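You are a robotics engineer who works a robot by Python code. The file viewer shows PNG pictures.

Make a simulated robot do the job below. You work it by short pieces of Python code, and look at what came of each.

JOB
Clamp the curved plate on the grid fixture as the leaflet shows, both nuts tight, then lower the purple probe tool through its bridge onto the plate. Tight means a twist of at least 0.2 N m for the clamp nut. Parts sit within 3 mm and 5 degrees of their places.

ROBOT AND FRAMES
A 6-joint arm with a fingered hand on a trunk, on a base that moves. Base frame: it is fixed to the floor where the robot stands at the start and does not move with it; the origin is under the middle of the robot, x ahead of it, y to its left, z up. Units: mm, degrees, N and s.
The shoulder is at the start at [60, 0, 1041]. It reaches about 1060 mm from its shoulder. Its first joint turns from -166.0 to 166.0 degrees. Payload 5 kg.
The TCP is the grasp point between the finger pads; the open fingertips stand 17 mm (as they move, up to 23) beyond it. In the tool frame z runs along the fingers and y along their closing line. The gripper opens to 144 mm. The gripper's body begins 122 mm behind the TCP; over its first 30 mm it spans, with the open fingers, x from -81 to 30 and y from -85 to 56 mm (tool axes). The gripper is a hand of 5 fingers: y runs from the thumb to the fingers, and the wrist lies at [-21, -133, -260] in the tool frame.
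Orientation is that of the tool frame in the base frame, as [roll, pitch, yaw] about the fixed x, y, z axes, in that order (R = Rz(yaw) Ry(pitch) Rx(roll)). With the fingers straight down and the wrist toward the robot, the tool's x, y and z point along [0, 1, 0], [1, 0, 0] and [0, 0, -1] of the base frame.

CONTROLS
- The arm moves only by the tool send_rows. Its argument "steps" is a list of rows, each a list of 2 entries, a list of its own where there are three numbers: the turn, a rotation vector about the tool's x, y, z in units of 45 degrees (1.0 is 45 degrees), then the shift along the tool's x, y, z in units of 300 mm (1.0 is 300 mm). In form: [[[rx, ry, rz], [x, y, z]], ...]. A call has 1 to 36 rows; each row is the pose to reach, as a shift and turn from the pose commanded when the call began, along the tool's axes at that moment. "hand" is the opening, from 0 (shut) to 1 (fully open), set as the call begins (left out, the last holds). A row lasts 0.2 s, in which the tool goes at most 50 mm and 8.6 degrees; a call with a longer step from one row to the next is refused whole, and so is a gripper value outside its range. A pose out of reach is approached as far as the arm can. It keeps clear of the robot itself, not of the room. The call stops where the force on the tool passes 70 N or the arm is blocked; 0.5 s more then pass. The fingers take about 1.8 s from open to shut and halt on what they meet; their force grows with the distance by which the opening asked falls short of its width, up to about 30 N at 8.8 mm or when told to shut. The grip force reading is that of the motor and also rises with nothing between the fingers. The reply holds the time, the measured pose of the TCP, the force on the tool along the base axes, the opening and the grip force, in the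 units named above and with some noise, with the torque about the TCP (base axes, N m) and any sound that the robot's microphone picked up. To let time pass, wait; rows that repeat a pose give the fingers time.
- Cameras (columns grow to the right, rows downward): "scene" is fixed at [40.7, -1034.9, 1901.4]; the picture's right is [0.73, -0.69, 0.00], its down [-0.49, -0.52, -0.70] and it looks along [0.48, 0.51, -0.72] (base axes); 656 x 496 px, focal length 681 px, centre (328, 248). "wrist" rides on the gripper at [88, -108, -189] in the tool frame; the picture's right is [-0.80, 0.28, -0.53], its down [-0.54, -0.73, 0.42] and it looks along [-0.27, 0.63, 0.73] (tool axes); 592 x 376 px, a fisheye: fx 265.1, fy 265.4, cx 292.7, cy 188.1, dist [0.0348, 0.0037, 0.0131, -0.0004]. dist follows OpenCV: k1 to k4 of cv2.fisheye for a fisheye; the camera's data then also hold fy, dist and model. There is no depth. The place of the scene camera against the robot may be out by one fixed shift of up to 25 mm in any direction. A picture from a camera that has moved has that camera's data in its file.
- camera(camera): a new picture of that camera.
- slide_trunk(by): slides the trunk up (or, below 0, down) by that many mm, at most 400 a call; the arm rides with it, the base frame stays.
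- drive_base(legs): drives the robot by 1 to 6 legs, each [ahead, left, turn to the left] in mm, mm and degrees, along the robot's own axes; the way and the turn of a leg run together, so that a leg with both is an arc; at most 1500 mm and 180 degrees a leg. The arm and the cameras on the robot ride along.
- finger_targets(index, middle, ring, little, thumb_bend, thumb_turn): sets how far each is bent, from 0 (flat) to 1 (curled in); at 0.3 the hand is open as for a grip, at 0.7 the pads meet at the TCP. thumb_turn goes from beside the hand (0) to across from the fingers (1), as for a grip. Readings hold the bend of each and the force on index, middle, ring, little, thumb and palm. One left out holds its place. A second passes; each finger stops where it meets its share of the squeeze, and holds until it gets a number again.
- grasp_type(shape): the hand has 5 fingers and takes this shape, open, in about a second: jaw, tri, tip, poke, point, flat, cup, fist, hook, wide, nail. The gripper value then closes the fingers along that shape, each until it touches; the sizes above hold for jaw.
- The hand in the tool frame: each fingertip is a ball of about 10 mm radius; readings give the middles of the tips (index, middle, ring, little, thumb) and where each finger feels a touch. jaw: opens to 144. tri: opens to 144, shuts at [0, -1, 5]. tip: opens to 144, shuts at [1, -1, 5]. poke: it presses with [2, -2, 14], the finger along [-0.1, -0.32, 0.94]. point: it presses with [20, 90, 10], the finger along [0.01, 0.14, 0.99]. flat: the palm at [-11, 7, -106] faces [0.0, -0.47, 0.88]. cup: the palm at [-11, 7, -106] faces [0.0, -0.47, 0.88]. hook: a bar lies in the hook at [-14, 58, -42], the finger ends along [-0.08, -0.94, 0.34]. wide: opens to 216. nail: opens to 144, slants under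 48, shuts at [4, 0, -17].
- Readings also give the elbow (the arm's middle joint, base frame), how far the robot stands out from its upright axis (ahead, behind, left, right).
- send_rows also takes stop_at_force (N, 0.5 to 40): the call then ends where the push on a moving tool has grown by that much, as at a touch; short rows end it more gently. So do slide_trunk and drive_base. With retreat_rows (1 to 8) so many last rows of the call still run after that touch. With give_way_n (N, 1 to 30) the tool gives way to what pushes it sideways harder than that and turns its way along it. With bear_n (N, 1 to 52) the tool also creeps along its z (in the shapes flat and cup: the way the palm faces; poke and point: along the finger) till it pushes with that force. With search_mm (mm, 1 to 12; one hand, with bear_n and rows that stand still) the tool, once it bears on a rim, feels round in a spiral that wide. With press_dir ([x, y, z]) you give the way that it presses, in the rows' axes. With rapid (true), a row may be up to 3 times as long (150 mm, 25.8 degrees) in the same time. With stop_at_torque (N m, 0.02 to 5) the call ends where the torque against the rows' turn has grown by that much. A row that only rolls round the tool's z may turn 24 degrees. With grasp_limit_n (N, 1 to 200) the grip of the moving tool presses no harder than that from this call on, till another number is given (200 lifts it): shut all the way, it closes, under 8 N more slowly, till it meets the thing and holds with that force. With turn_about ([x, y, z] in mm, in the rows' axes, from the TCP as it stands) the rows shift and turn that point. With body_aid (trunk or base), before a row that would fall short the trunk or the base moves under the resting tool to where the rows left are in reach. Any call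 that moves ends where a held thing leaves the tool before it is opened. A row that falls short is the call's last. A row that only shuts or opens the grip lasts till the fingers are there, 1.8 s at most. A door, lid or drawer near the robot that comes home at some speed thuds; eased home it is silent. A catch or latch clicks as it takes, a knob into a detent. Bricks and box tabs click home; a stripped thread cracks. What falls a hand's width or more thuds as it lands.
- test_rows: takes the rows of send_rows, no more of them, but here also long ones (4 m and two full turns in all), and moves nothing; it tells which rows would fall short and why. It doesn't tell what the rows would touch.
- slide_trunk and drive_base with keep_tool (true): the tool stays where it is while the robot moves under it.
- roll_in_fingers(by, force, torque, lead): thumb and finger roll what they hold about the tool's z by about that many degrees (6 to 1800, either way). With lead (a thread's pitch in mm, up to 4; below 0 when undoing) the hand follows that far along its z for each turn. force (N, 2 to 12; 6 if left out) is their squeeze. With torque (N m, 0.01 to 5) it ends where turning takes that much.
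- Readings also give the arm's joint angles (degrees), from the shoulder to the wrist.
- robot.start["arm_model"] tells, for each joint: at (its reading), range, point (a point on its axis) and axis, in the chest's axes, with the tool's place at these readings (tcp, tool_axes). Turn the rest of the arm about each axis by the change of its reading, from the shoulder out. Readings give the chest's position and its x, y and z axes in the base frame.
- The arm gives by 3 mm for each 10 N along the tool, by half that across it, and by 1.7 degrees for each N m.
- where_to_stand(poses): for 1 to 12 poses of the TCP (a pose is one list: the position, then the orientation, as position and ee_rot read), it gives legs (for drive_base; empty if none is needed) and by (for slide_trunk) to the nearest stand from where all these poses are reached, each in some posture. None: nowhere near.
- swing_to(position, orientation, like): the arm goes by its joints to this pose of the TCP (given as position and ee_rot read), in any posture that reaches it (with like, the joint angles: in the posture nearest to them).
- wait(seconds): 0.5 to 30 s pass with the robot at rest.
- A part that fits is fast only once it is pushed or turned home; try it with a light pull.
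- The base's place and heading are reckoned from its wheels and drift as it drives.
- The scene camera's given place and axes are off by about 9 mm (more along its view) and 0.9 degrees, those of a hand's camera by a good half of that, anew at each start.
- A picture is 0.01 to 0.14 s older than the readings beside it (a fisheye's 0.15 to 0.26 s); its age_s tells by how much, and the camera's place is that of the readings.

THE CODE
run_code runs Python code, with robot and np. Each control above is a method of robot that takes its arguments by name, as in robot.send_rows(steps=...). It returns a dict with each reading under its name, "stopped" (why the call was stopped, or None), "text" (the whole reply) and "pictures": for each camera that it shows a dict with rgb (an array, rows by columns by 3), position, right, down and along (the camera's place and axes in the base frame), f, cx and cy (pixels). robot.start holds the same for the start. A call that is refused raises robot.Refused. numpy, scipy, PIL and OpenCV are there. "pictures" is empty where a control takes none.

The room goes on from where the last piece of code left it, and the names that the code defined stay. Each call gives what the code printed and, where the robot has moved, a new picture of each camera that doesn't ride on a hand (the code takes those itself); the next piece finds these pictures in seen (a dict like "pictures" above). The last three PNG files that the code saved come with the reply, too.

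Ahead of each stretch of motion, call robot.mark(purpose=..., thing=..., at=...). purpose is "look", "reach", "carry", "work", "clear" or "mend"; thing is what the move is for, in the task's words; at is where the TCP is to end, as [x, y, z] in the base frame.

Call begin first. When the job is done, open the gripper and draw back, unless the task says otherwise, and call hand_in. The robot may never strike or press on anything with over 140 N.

Request:
begin()

```text
The code runs in /workdir/runs/start0.
time_s: 0.0
position: [515.1, -158.4, 1185.8]
ee_rot: [180.0, 0.0, 90.0]
contact_force: [-0.8, 0.8, -0.3]
ft_torque: [0.01, 0.01, 0.01]
gripper_width: 143.8
gripper_force: 0.1
shape: jaw
bend: [0.3, 0.3, 0.3, 0.3, 0.3, 0.97]
finger forces: [0.1, 0.0, 0.0, 0.0, 0.0, 0.0]
fingertips: [[8.9, 80.9, 4.5], [-15.6, 82.2, 5.7], [-39.3, 83.3, 0.4], [-60.5, 81.2, -26.2], [0.3, -82.9, 3.0]]
joint angles: [29.1, -12.9, 0.0, 101.1, 0.3, 70.6, -53.7]
elbow: [24.7, 20.3, 1397.5]
trunk travel left (down, up): [-450.0, 140.0]
robot x, y, heading: [1.0, -2.3, 0.3]
stands out: [623.0, 319.0, 319.0, 319.0]
chest position: [-0.2, 0.1, 1039.4]
chest axes: [[1.0, 0.0, -0.0004], [0.0, 1.0, -0.0001], [0.0004, 0.0001, 1.0]]
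at 0 s; pictures: scene
```

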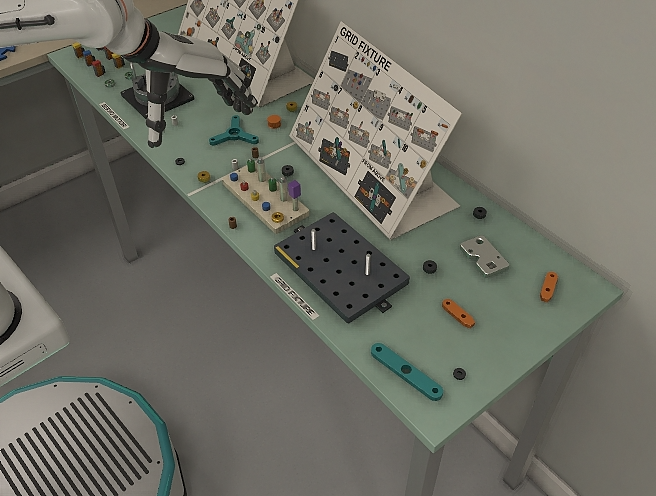

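```python
import numpy as np, cv2, json
from PIL import Image
print(robot.start.keys())
print({k:(v if k!='pictures' else None) for k,v in robot.start.items()})
s=robot.start['pictures']['scene']
print({k:v for k,v in s.items() if k!='rgb'})
im=Image.fromarray(s['rgb']); 
im.crop((280,10,480,250)).resize((1200,1440),Image.LANCZOS).save('leaf.png')
im.crop((180,110,600,420)).resize((1680,1240),Image.LANCZOS).save('parts.png')
w=robot.camera(camera='wrist')
print(w['pictures']['wrist'].keys())
print({k:v for k,v in w['pictures']['wrist'].items() if k!='rgb'})
Image.fromarray(w['pictures']['wrist']['rgb']).resize((1184,752),Image.LANCZOS).save('w.png')
```

```text
dict_keys(['stopped', 'text', 'time_s', 'position', 'ee_rot', 'contact_force', 'ft_torque', 'gripper_width', 'gripper_force', 'shape', 'bend', 'finger forces', 'fingertips', 'joint angles', 'elbow', 'trunk travel left (down, up)', 'robot x, y, heading', 'stands out', 'chest position', 'chest axes', 'pictures', 'arm_model'])
{'stopped': None, 'text': 'time_s: 0.0\nposition: [515.1, -158.4, 1185.8]\nee_rot: [180.0, 0.0, 90.0]\ncontact_force: [-0.8, 0.8, -0.3]\nft_torque: [0.01, 0.01, 0.01]\ngripper_width: 143.8\ngripper_force: 0.1\nshape: jaw\nbend: [0.3, 0.3, 0.3, 0.3, 0.3, 0.97]\nfinger forces: [0.1, 0.0, 0.0, 0.0, 0.0, 0.0]\nfingertips: [[8.9, 80.9, 4.5], [-15.6, 82.2, 5.7], [-39.3, 83.3, 0.4], [-60.5, 81.2, -26.2], [0.3, -82.9, 3.0]]\njoint angles: [29.1, -12.9, 0.0, 101.1, 0.3, 70.6, -53.7]\nelbow: [24.7, 20.3, 1397.5]\ntrunk travel left (down, up): [-450.0, 140.0]\nrobot x, y, heading: [1.0, -2.3, 0.3]\nstands out: [623.0, 319.0, 319.0, 319.0]\nchest position: [-0.2, 0.1, 1039.4]\nchest axes: [[1.0, 0.0, -0.0004], [0.0, 1.0, -0.0001], [0.0004, 0.0001, 1.0]]', 'time_s': 0.0, 'position': [515.1, -158.4, 1185.8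], 'ee_rot': [180.0, 0.0, 90.0], 'contact_force': [-0.8, 0.8, -0.3], 'ft_torque': [0.01, 0.01, 0.01], 'gripper_width': 143.8, 'gripper_force': 0.1, 'shape': 'jaw', 'bend': [0.3, 0.3, 0.3, 0.3, 0.3, 0.97], 'finger forces': [0.1, 0.0, 0.0, 0.0, 0.0, 0.0], 'fingertips': [[8.9, 80.9, 4.5], [-15.6, 82.2, 5.7], [-39.3, 83.3, 0.4], [-60.5, 81.2, -26.2], [0.3, -82.9, 3.0]], 'joint angles': [29.1, -12.9, 0.0, 101.1, 0.3, 70.6, -53.7], 'elbow': [24.7, 20.3, 1397.5], 'trunk travel left (down, up)': [-450.0, 140.0], 'robot x, y, heading': [1.0, -2.3, 0.3], 'stands out': [623.0, 319.0, 319.0, 319.0], 'chest position': [-0.2, 0.1, 1039.4], 'chest axes': [[1.0, 0.0, -0.0004], [0.0, 1.0, -0.0001], [0.0004, 0.0001, 1.0]], 'pictures': None, 'arm_model': {'at': [29.15, -12.93, 0.0, 101.08, 0.28, 70.57, -53.67], 'range': [[-164.0, 164.0], [-84.0, 118.0], [0.0, 0.0], [2.0, 147.0], [-164.0, 164.0], [-164.0, 164.0], [-172.0, 172.0]], 'point': [[59.7, 0.0, -171.4], [59.6, -0.1, 0.3], [38.8, 11.5, 103.7], [23.6, 19.9, 353.8], [137.1, -43.4, 397.2], [380.6, -179.2, 406.3], [422.8, -179.2, 350.4]], 'axis': [[0.0004, 0.0001, -1.0], [0.487, 0.8734, 0.0002], [0.0, 0.0, 0.0], [0.487, 0.8734, 0.0002], [0.8729, -0.4868, 0.0326], [0.8582, 0.5129, 0.0207], [0.6021, 0.0, -0.7984]], 'slides': [False, False, False, False, False, False, False], 'tcp': [514.1, -157.9, 146.1], 'tool_axes': [[0.0001, 1.0, 0.0], [1.0, -0.0001, 0.0004], [0.0004, 0.0, -1.0]]}}
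{'position': array([   40.7, -1034.9,  1901.4]), 'right': array([ 0.7264, -0.6873,  0.    ]), 'down': array([-0.4926, -0.5207, -0.6973]), 'along': array([ 0.4792,  0.5065, -0.7168]), 'f': 681.4, 'cx': 328.0, 'cy': 248.0, 'age_s': 0.092}
dict_keys(['position', 'right', 'down', 'along', 'f', 'cx', 'cy', 'fy', 'dist', 'model', 'age_s', 'rgb'])
{'position': array([ 407.7,  -69.1, 1374. ]), 'right': array([ 0.2837, -0.7971,  0.5331]), 'down': array([-0.726 , -0.5417, -0.4236]), 'along': array([ 0.6265, -0.2668, -0.7324]), 'f': 265.1, 'cx': 292.7, 'cy': 188.1, 'fy': 265.4, 'dist': array([ 0.0348,  0.0037,  0.0131, -0.0004]), 'model': 'fisheye', 'age_s': 0.224}
at 0 s; pictures: leaf.png, parts.png, w.png
```

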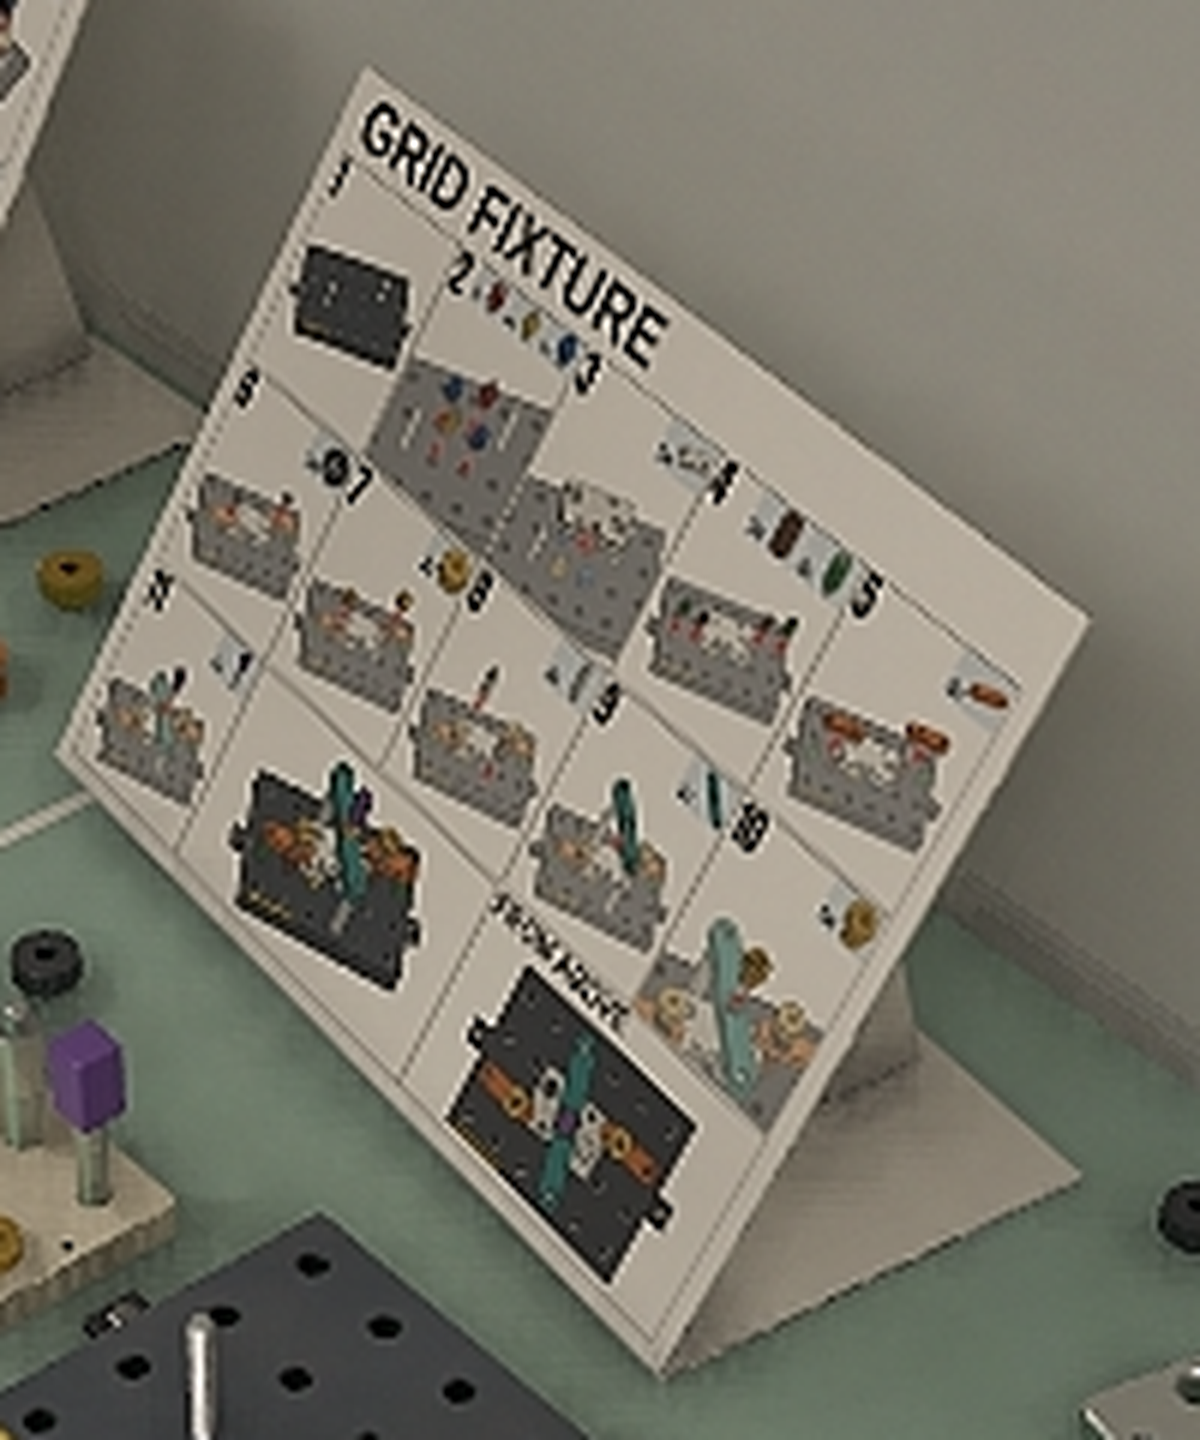

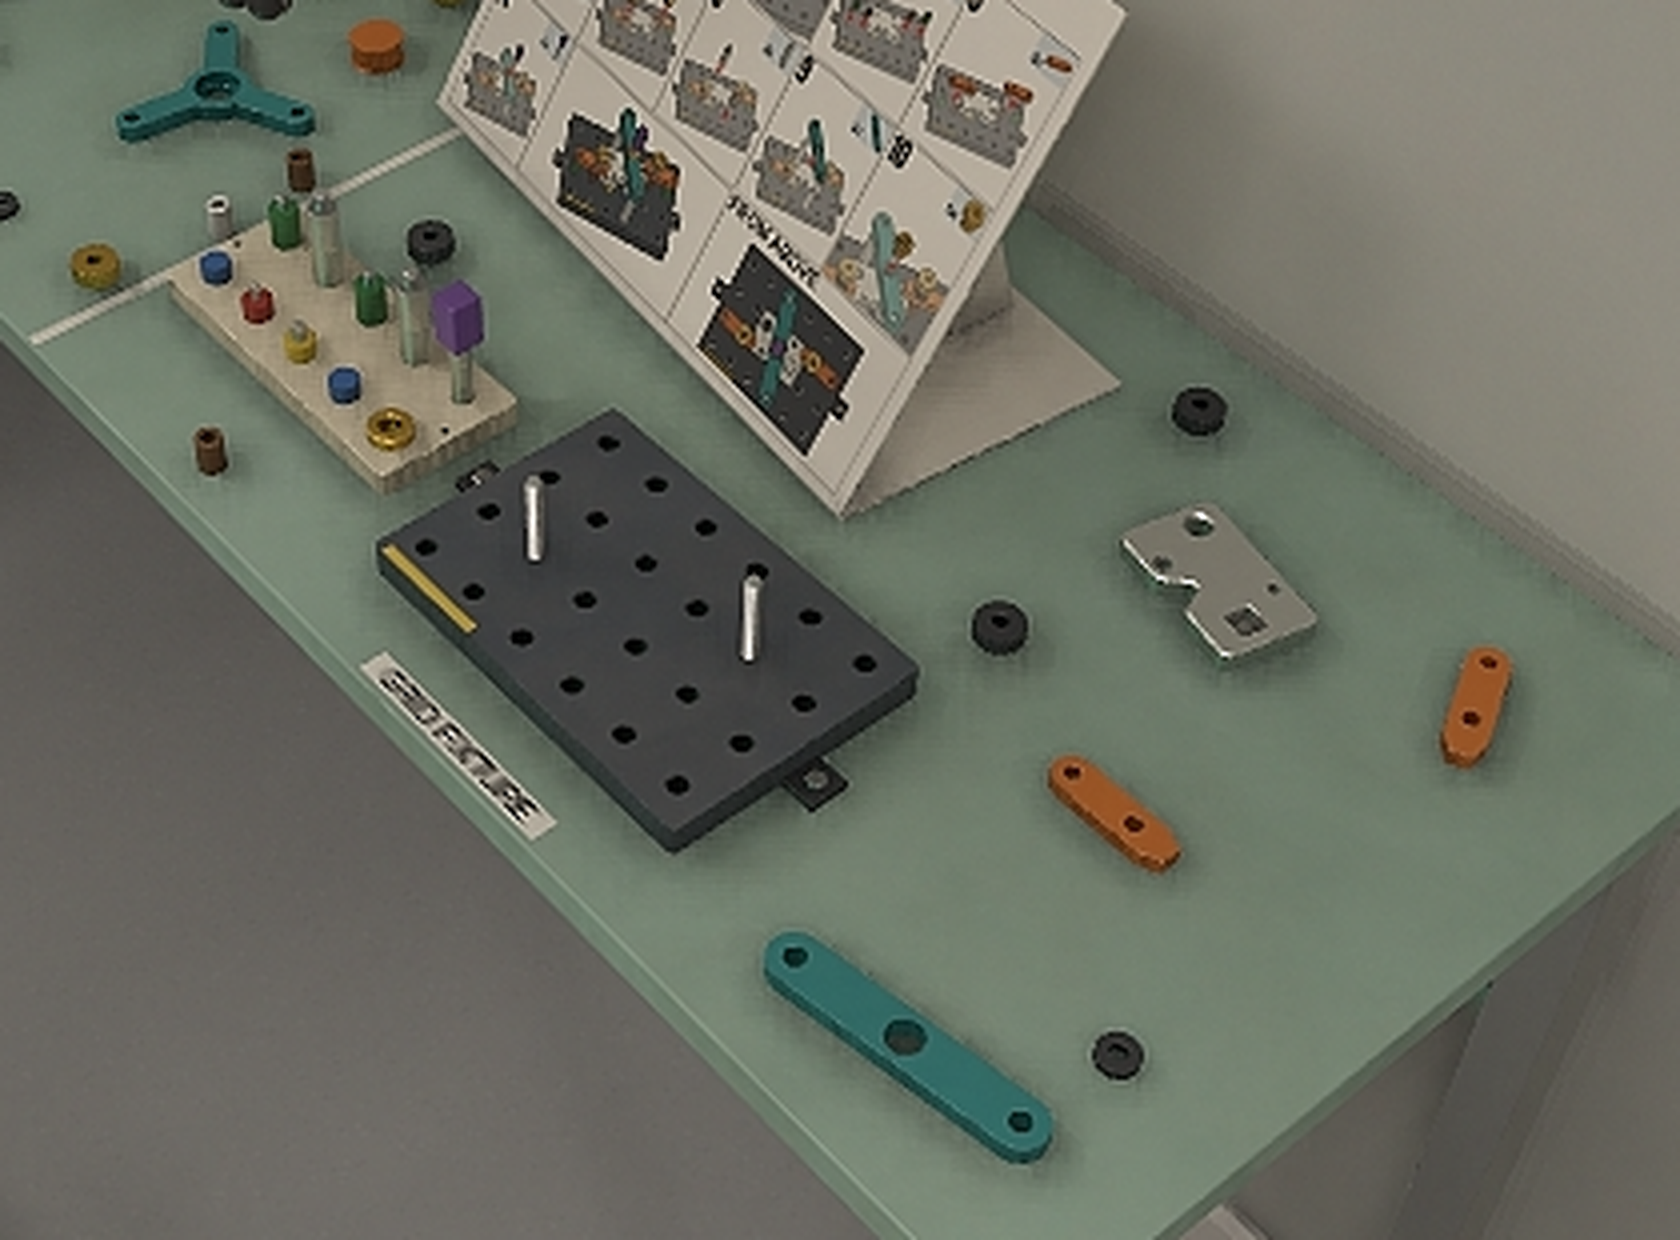

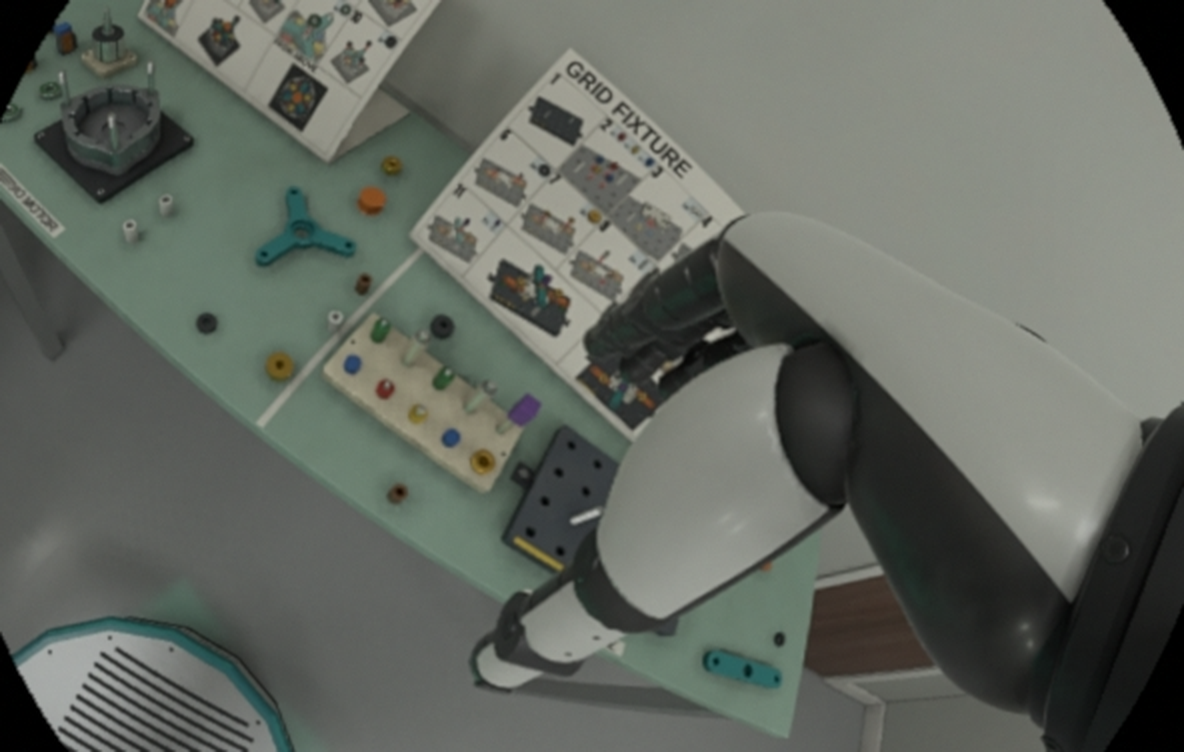

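```python
from scipy.spatial.transform import Rotation as Rot
from scipy.optimize import least_squares
np.set_printoptions(precision=2,suppress=True,linewidth=160)
def camR(c):
    R=np.array([c['right'],c['down'],c['along']]).T
    u,_,vt=np.linalg.svd(R); return u@vt
def ray(c,uv):
    uv=np.atleast_2d(np.array(uv,float))
    if c.get('model')=='fisheye':
        x=(uv[:,0]-c['cx'])/c['f']; y=(uv[:,1]-c['cy'])/c['fy']
        td=np.hypot(x,y)+1e-12; t=td.copy(); k=c['dist']
        for i in range(20):
            t=t-(t*(1+k[0]*t**2+k[1]*t**4+k[2]*t**6+k[3]*t**8)-td)/(1+3*k[0]*t**2+5*k[1]*t**4+7*k[2]*t**6+9*k[3]*t**8)
        d=np.c_[x/td*np.sin(t),y/td*np.sin(t),np.cos(t)]
    else:
        d=np.c_[(uv[:,0]-c['cx'])/c['f'],(uv[:,1]-c['cy'])/c['f'],np.ones(len(uv))]
        d/=np.linalg.norm(d,axis=1)[:,None]
    return d@camR(c).T
def proj(c,P):
    P=np.atleast_2d(np.array(P,float)); q=(P-c['position'])@camR(c)
    if c.get('model')=='fisheye':
        r=np.hypot(q[:,0],q[:,1])+1e-12; t=np.arctan2(r,q[:,2]); k=c['dist']
        td=t*(1+k[0]*t**2+k[1]*t**4+k[2]*t**6+k[3]*t**8)
        return np.c_[c['cx']+c['f']*td*q[:,0]/r,c['cy']+c['fy']*td*q[:,1]/r]
    return np.c_[c['cx']+c['f']*q[:,0]/q[:,2],c['cy']+c['f']*q[:,1]/q[:,2]]
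def onz(c,uv,z):
    d=ray(c,uv); return c['position']+d*((z-c['position'][2])/d[:,2])[:,None]
def tri(obs):
    A=np.zeros((3,3));b=np.zeros(3)
    for c,uv in obs:
        d=ray(c,uv)[0]; M=np.eye(3)-np.outer(d,d); A+=M; b+=M@c['position']
    P=np.linalg.solve(A,b)
    return P,[float(np.linalg.norm(np.cross(P-c['position'],ray(c,uv)[0]))) for c,uv in obs]
def snap(cam,n=4):
    rs=[robot.camera(camera=cam) for i in range(n)]
    c=dict(rs[-1]['pictures'][cam])
    c['rgb']=np.mean([r['pictures'][cam]['rgb'].astype(float) for r in rs],0).clip(0,255).astype(np.uint8)
    for k in ['position','right','down','along']:
        c[k]=np.mean([r['pictures'][cam][k] for r in rs],0)
    c['r']={k:v for k,v in rs[-1].items() if k!='pictures'}
    c['all']=[{k:v for k,v in r.items() if k!='pictures'} for r in rs]
    return c
S0=snap('scene',12); W0=snap('wrist',6)
print([a['position'] for a in W0['all']],[a['ee_rot'] for a in W0['all']], W0['r']['time_s'])
def sp(x,y): return (180+x/4-0.5,110+y/4-0.5)
def wp(x,y): return (x/2-.5,y/2-.5)
pairs={'hole00':(sp(427,547),wp(530,532)),'hole03':(sp(609,442),wp(571,445)),'goldnut':(sp(96,259),wp(279,365)),'blacknut':(sp(430,237),wp(442,325)),'bridge':(sp(905,1037),wp(748,671)),'brown':(sp(210,437),wp(400,492)),
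'leafTL':((280+367/6,10+65/6),wp(570,48)),'leafBL':((280+55/6,10+750/6),wp(411,236)),'leafBR':((280+660/6,10+1375/6),wp(633,438)),'corner':((433,449),wp(788,738))}
for k,(a,b) in pairs.items(): print(k,*tri([(S0,a),(W0,b)]))
Image.fromarray(S0['rgb']).crop((280,10,480,250)).resize((1200,1440),Image.BICUBIC).save('leaf.png')
```

```text
Traceback (most recent call last):
  File "code2", line 45, in <module>
    print([a['position'] for a in W0['all']],[a['ee_rot'] for a in W0['all']], W0['r']['time_s'])
           ~^^^^^^^^^^^^
KeyError: 'position'
at 0 s; pictures: none, as the robot has not moved
```

```python
print(W0['r'])
def sp(x,y): return (180+x/4-0.5,110+y/4-0.5)
def wp(x,y): return (x/2-.5,y/2-.5)
pairs={'hole00':(sp(427,547),wp(530,532)),'hole03':(sp(609,442),wp(571,445)),'goldnut':(sp(96,259),wp(279,365)),'blacknut':(sp(430,237),wp(442,325)),'bridge':(sp(905,1037),wp(748,671)),'brown':(sp(210,437),wp(400,492)),
'leafTL':((280+367/6,10+65/6),wp(570,48)),'leafBL':((280+55/6,10+750/6),wp(411,236)),'leafBR':((280+660/6,10+1375/6),wp(633,438)),'corner':((433,449),wp(788,738))}
for k,(a,b) in pairs.items(): print(k,*tri([(S0,a),(W0,b)]))
Image.fromarray(S0['rgb']).crop((280,10,480,250)).resize((1200,1440),Image.BICUBIC).save('leaf.png')
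Image.fromarray(S0['rgb']).crop((150,90,350,250)).resize((1600,1280),Image.BICUBIC).save('parts.png')
print({k:v for k,v in W0.items() if k not in('rgb','all','r')})
```

```text
{'stopped': None, 'text': 'taken', 'taken': ''}
hole00 [ 632.92 -258.15  886.36] [23.212701201091377, 23.21270120108415]
hole03 [ 757.36 -267.42  882.29] [23.415091059443608, 23.41509105944059]
goldnut [643.38  46.38 890.45] [24.39658729530672, 24.396587295294424]
blacknut [807.96 -63.37 872.93] [23.752626285193934, 23.752626285187528]
bridge [ 595.45 -625.31  874.35] [22.496163662965913, 22.496163662953734]
brown [ 598.48 -119.26  893.79] [23.480528870355574, 23.480528870346564]
leafTL [1080.74   19.69 1118.15] [15.269104588285382, 15.269104588277047]
leafBL [908.25  40.47 861.57] [23.540126091630192, 23.54012609162087]
leafBR [ 844.38 -366.2   840.03] [18.668981667805014, 18.668981667802615]
corner [ 523.21 -754.03  857.49] [20.13995208372061, 20.13995208370827]
{'position': array([ 407.7,  -69.1, 1374. ]), 'right': array([ 0.28, -0.8 ,  0.53]), 'down': array([-0.73, -0.54, -0.42]), 'along': array([ 0.63, -0.27, -0.73]), 'f': 265.1, 'cx': 292.7, 'cy': 188.1, 'fy': 265.4, 'dist': array([ 0.03,  0.  ,  0.01, -0.  ]), 'model': 'fisheye', 'age_s': 0.224}
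at 0 s; pictures: leaf.png, parts.png
```

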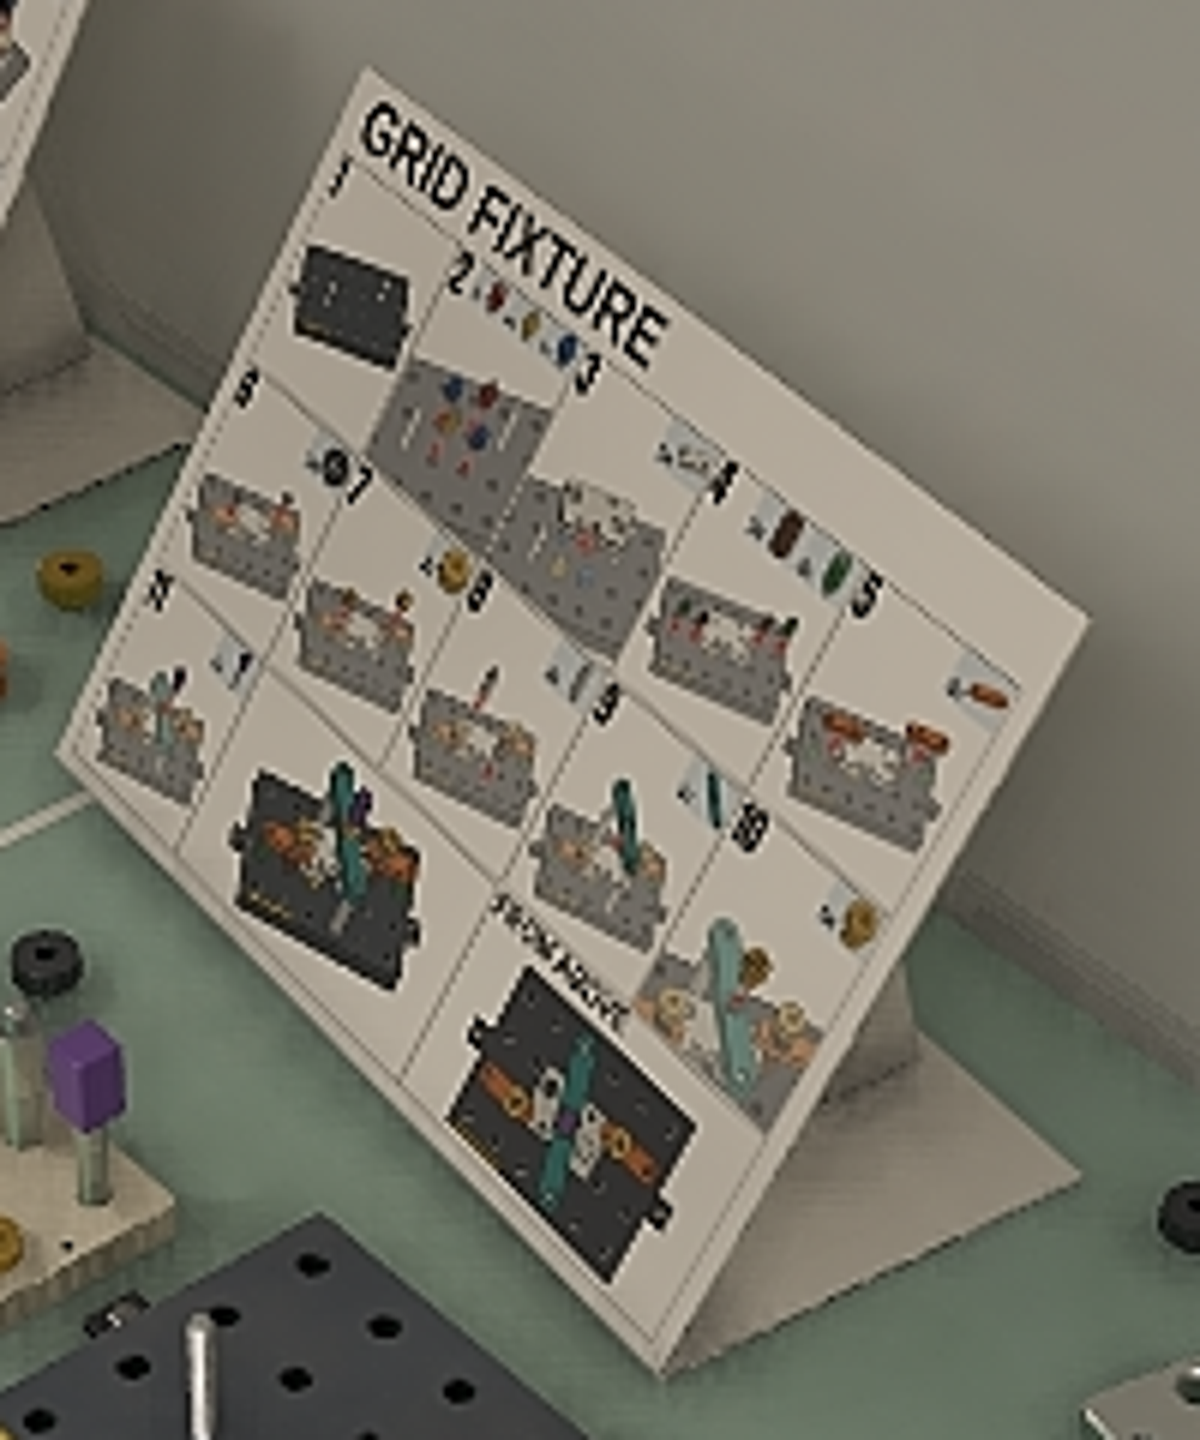

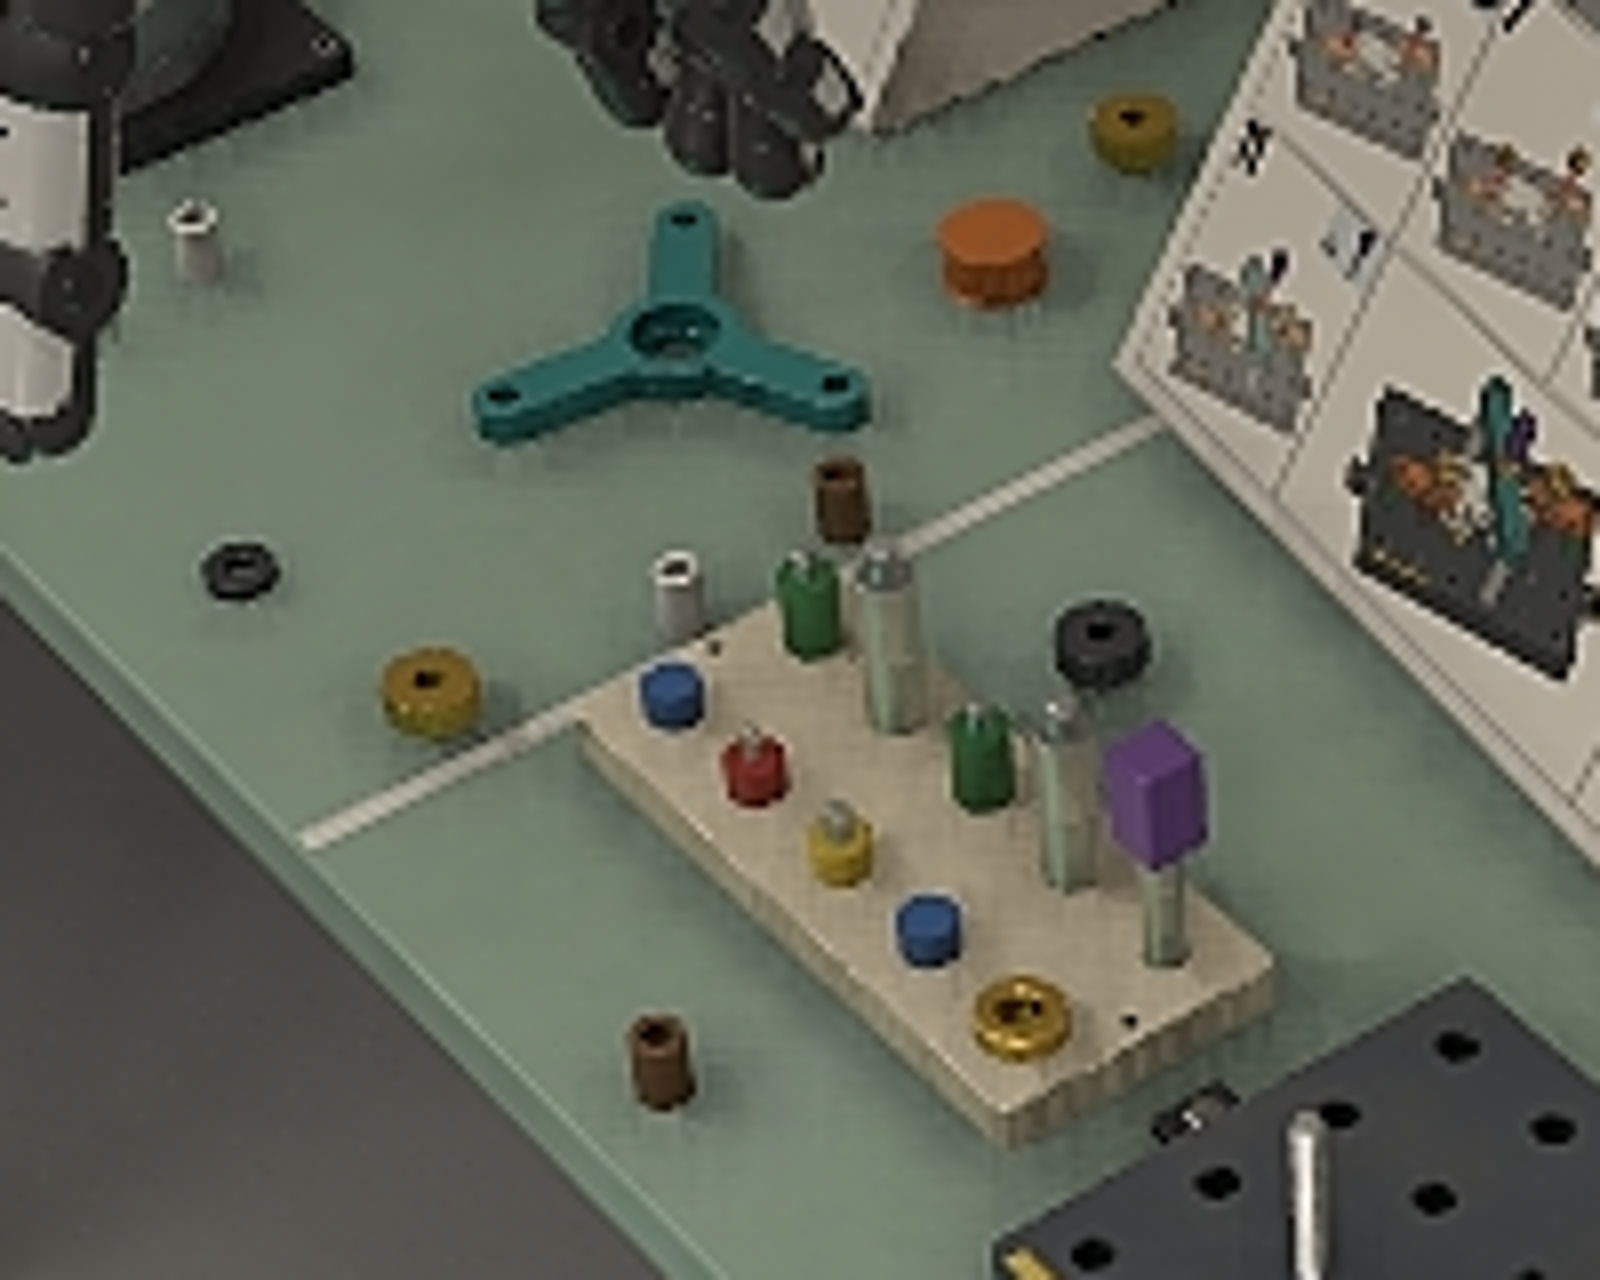

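```python
def Rof(r): return Rot.from_euler('xyz',r['ee_rot'],degrees=True).as_matrix()
st=robot.start
tips=np.array(st['position'])+np.array(st['fingertips'])@Rof(st).T
print(proj(S0,tips)); print(proj(W0,tips))
def crop(c,box,s,pts=None,name=None,grid=0,gamma=1.0):
    x0,y0,x1,y1=[int(v) for v in box]
    a=np.array(Image.fromarray(c['rgb']).crop((x0,y0,x1,y1)).resize(((x1-x0)*s,(y1-y0)*s),Image.BICUBIC))
    if gamma!=1: a=(255*(a/255.)**gamma).astype(np.uint8)
    a=np.ascontiguousarray(a)
    if grid:
        for x in range((x0//grid+1)*grid,x1,grid):
            X=int((x-x0+.5)*s); cv2.line(a,(X,0),(X,10),(255,255,0),1); cv2.putText(a,str(x),(X-12,22),0,.4,(255,255,0),1)
        for y in range((y0//grid+1)*grid,y1,grid):
            Y=int((y-y0+.5)*s); cv2.line(a,(0,Y),(10,Y),(255,255,0),1); cv2.putText(a,str(y),(12,Y+4),0,.4,(255,255,0),1)
    if pts is not None:
        for p in pts: cv2.circle(a,(int(round((p[0]-x0+.5)*s)),int(round((p[1]-y0+.5)*s))),2,(255,0,255),-1)
    if name: Image.fromarray(a).save(name)
    return a
crop(S0,(100,20,290,170),6,proj(S0,tips),'a.png',10,0.7)
src=np.float32([(280+367/6-.5,10+65/6-.5),(280+1090/6-.5,10+618/6-.5),(280+660/6-.5,10+1375/6-.5),(280+55/6-.5,10+750/6-.5)])
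H=cv2.getPerspectiveTransform(src,np.float32([(0,0),(1600,0),(1600,1200),(0,1200)]))
Image.fromarray(cv2.warpPerspective(S0['rgb'],H,(1600,1200),flags=cv2.INTER_CUBIC)).save('leaf.png')
crop(W0,(0,0,592,376),3,proj(W0,tips),'w.png',20,0.8);
```

```text
[[214.42 119.3 ]
 [223.34 125.38]
 [231.68 128.41]
 [236.72 121.51]
 [138.93 159.86]]
[[306.65 177.22]
 [323.82 189.31]
 [343.05 198.09]
 [373.26 200.08]
 [260.64 336.89]]
at 0 s; pictures: a.png, leaf.png, w.png
```

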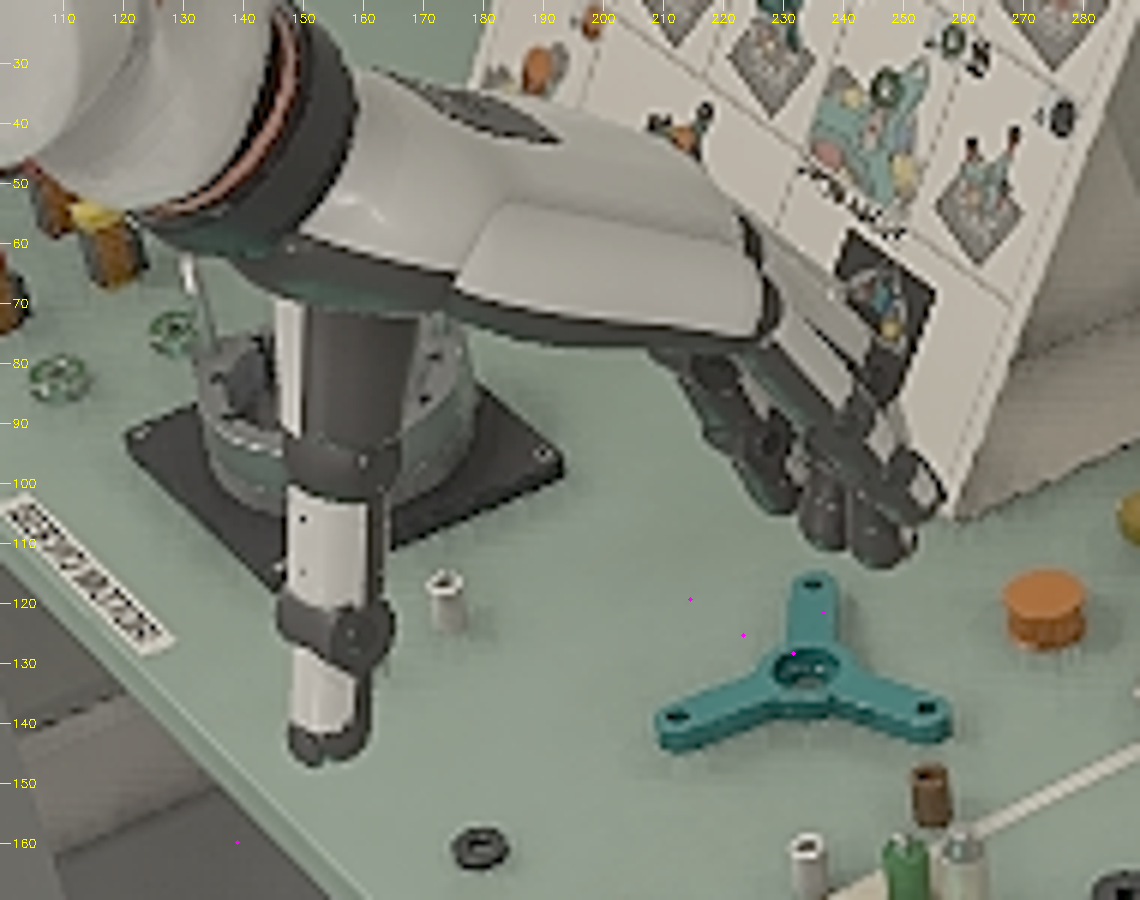

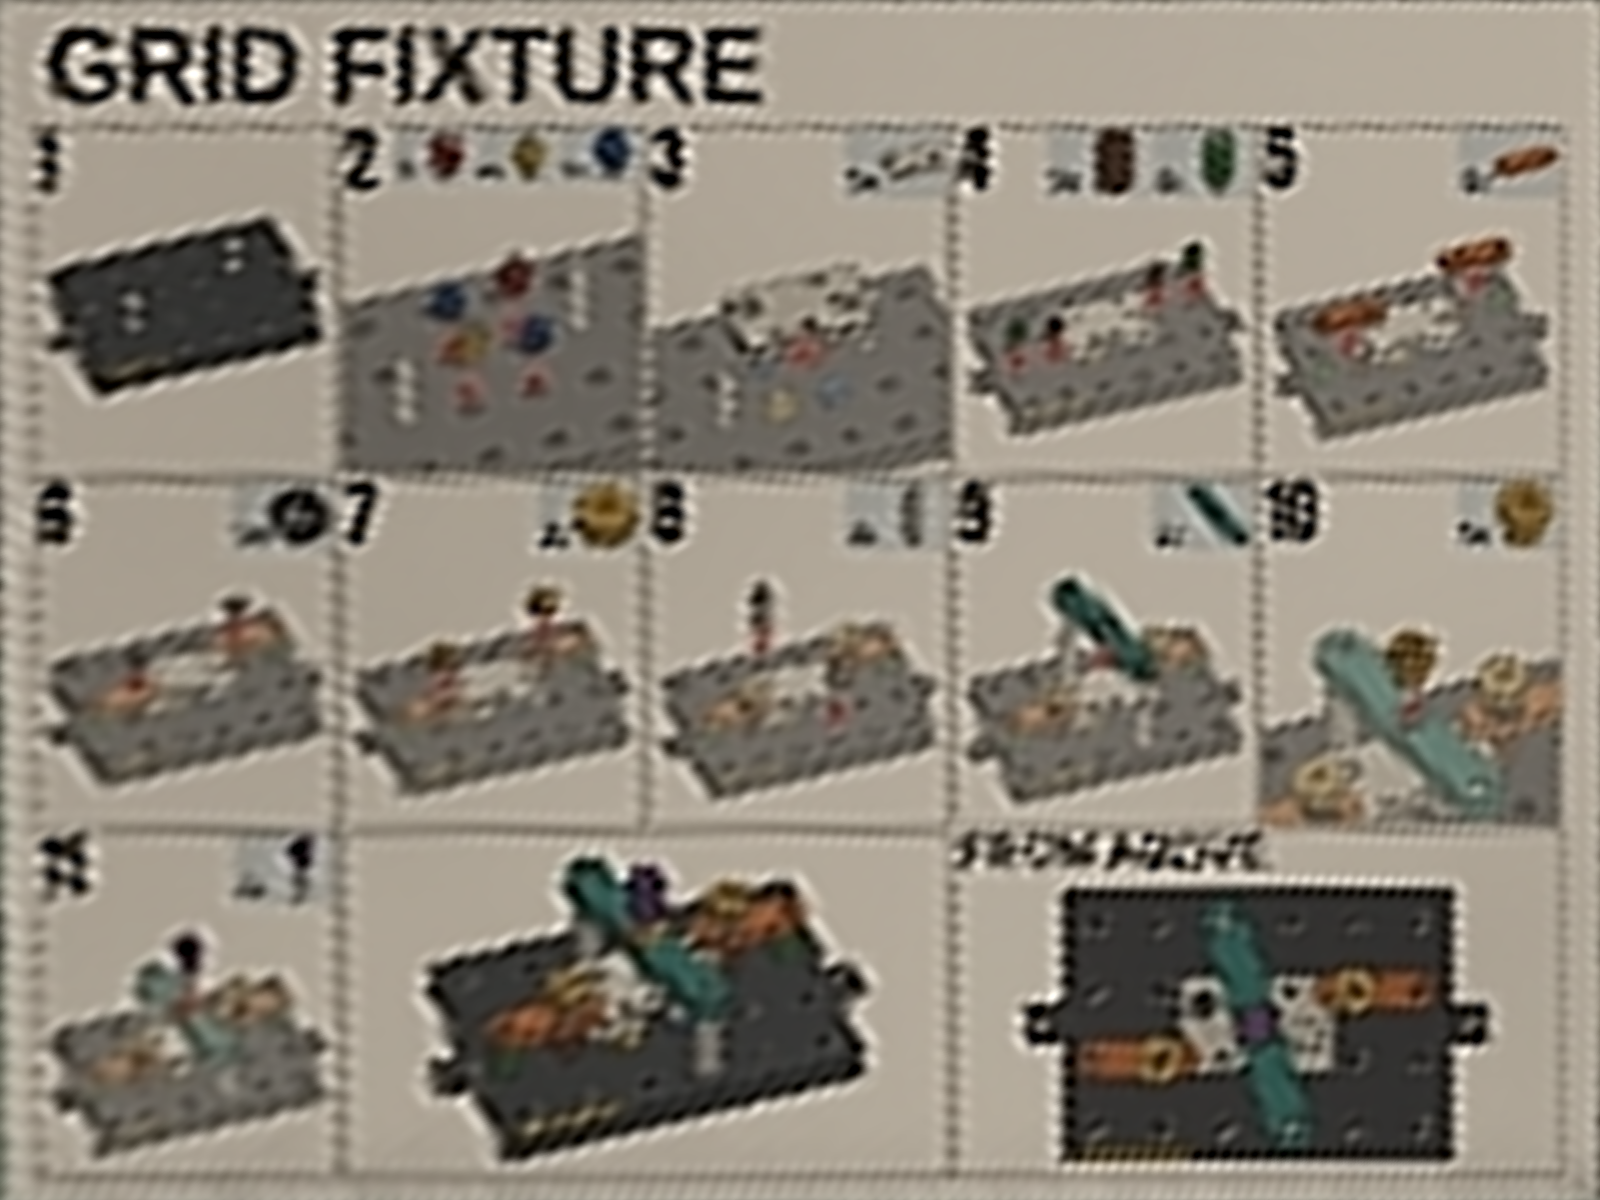

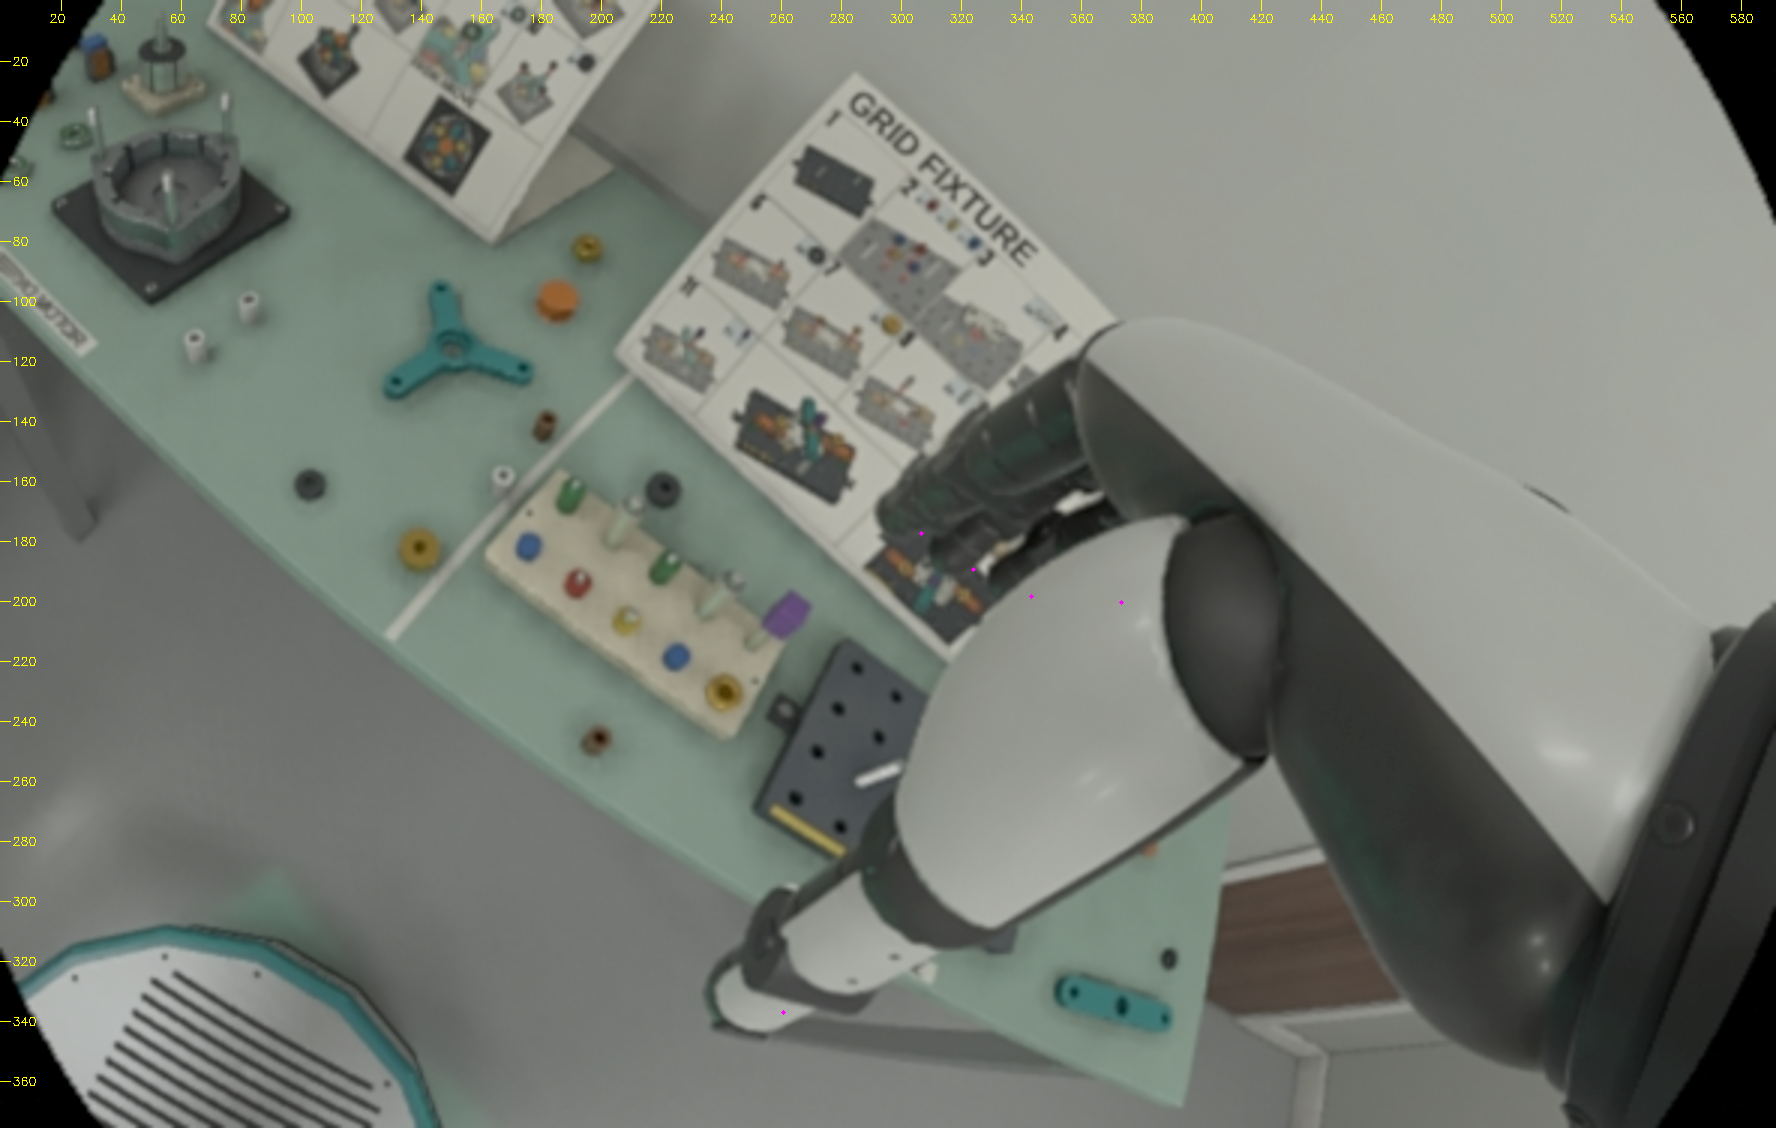

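```python
# nominal mount of wrist camera from the start picture
R0=Rof(st); 
print((W0['position']-np.array(st['position']))@R0, R0.T@camR(W0))
def corr(c,d):
    c2=dict(c); R=camR(c)
    c2['position']=c['position']+R@d[:3]
    R2=R@Rot.from_rotvec(np.radians(d[3:6])).as_matrix()
    c2['right'],c2['down'],c2['along']=R2.T
    return c2
names=list(pairs)
tipS={0:(228,100),1:(238,106),2:(246,109),4:(155,140)}
tipW={0:(302,171),4:(250,330)}
def res(x):
    s=corr(S0,x[:6]); w=corr(W0,x[6:12]); P=x[12:].reshape(-1,3); r=[]
    for k,p in zip(names,P):
        r+=list(proj(s,p)[0]-pairs[k][0])+list(proj(w,p)[0]-pairs[k][1])
    for i,uv in tipS.items(): r+=list((proj(s,tips[i])[0]-uv)/1.5)
    for i,uv in tipW.items(): r+=list((proj(w,tips[i])[0]-uv)/3)
    d=dict(zip(names,P))
    r+=[d['hole00'][2]-d['hole03'][2],(d['leafBL'][2]-d['leafBR'][2])/2,(d['leafBL'][2]-d['corner'][2])/3,(d['goldnut'][2]-d['blacknut'][2])/2,(d['bridge'][2]-d['blacknut'][2])/4]
    r+=list(x[:3]/18)+list(x[3:6]/.7)+list(x[6:9]/4)+list(x[9:12]/.4)
    return np.array(r)
x0=np.r_[np.zeros(12),np.concatenate([tri([(S0,a),(W0,b)])[0] for a,b in pairs.values()])]
o=least_squares(res,x0); print(o.x[:12],np.abs(o.fun).max())
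for k,p in zip(names,o.x[12:].reshape(-1,3)): print(k,p)
dS=o.x[:6].copy(); dW=o.x[6:12].copy()
```

```text
[  89.3 -107.4 -188.2] [[-0.8  -0.54 -0.27]
 [ 0.28 -0.73  0.63]
 [-0.53  0.42  0.73]]
[-23.1   14.31 -15.36  -1.    -0.    -0.29   5.51   4.68   1.94  -0.08   0.12  -0.2 ] 2.4434122851086215
hole00 [ 614.98 -266.79  869.91]
hole03 [ 737.77 -275.21  869.93]
goldnut [629.52  46.51 861.17]
blacknut [785.69 -71.92 861.36]
bridge [ 578.45 -636.78  862.01]
brown [ 582.04 -125.27  870.44]
leafTL [1025.92    0.01 1121.49]
leafBL [890.15  35.44 841.47]
leafBR [ 817.81 -375.45  838.36]
corner [ 505.91 -767.6   843.54]
at 0 s; pictures: none, as the robot has not moved
```

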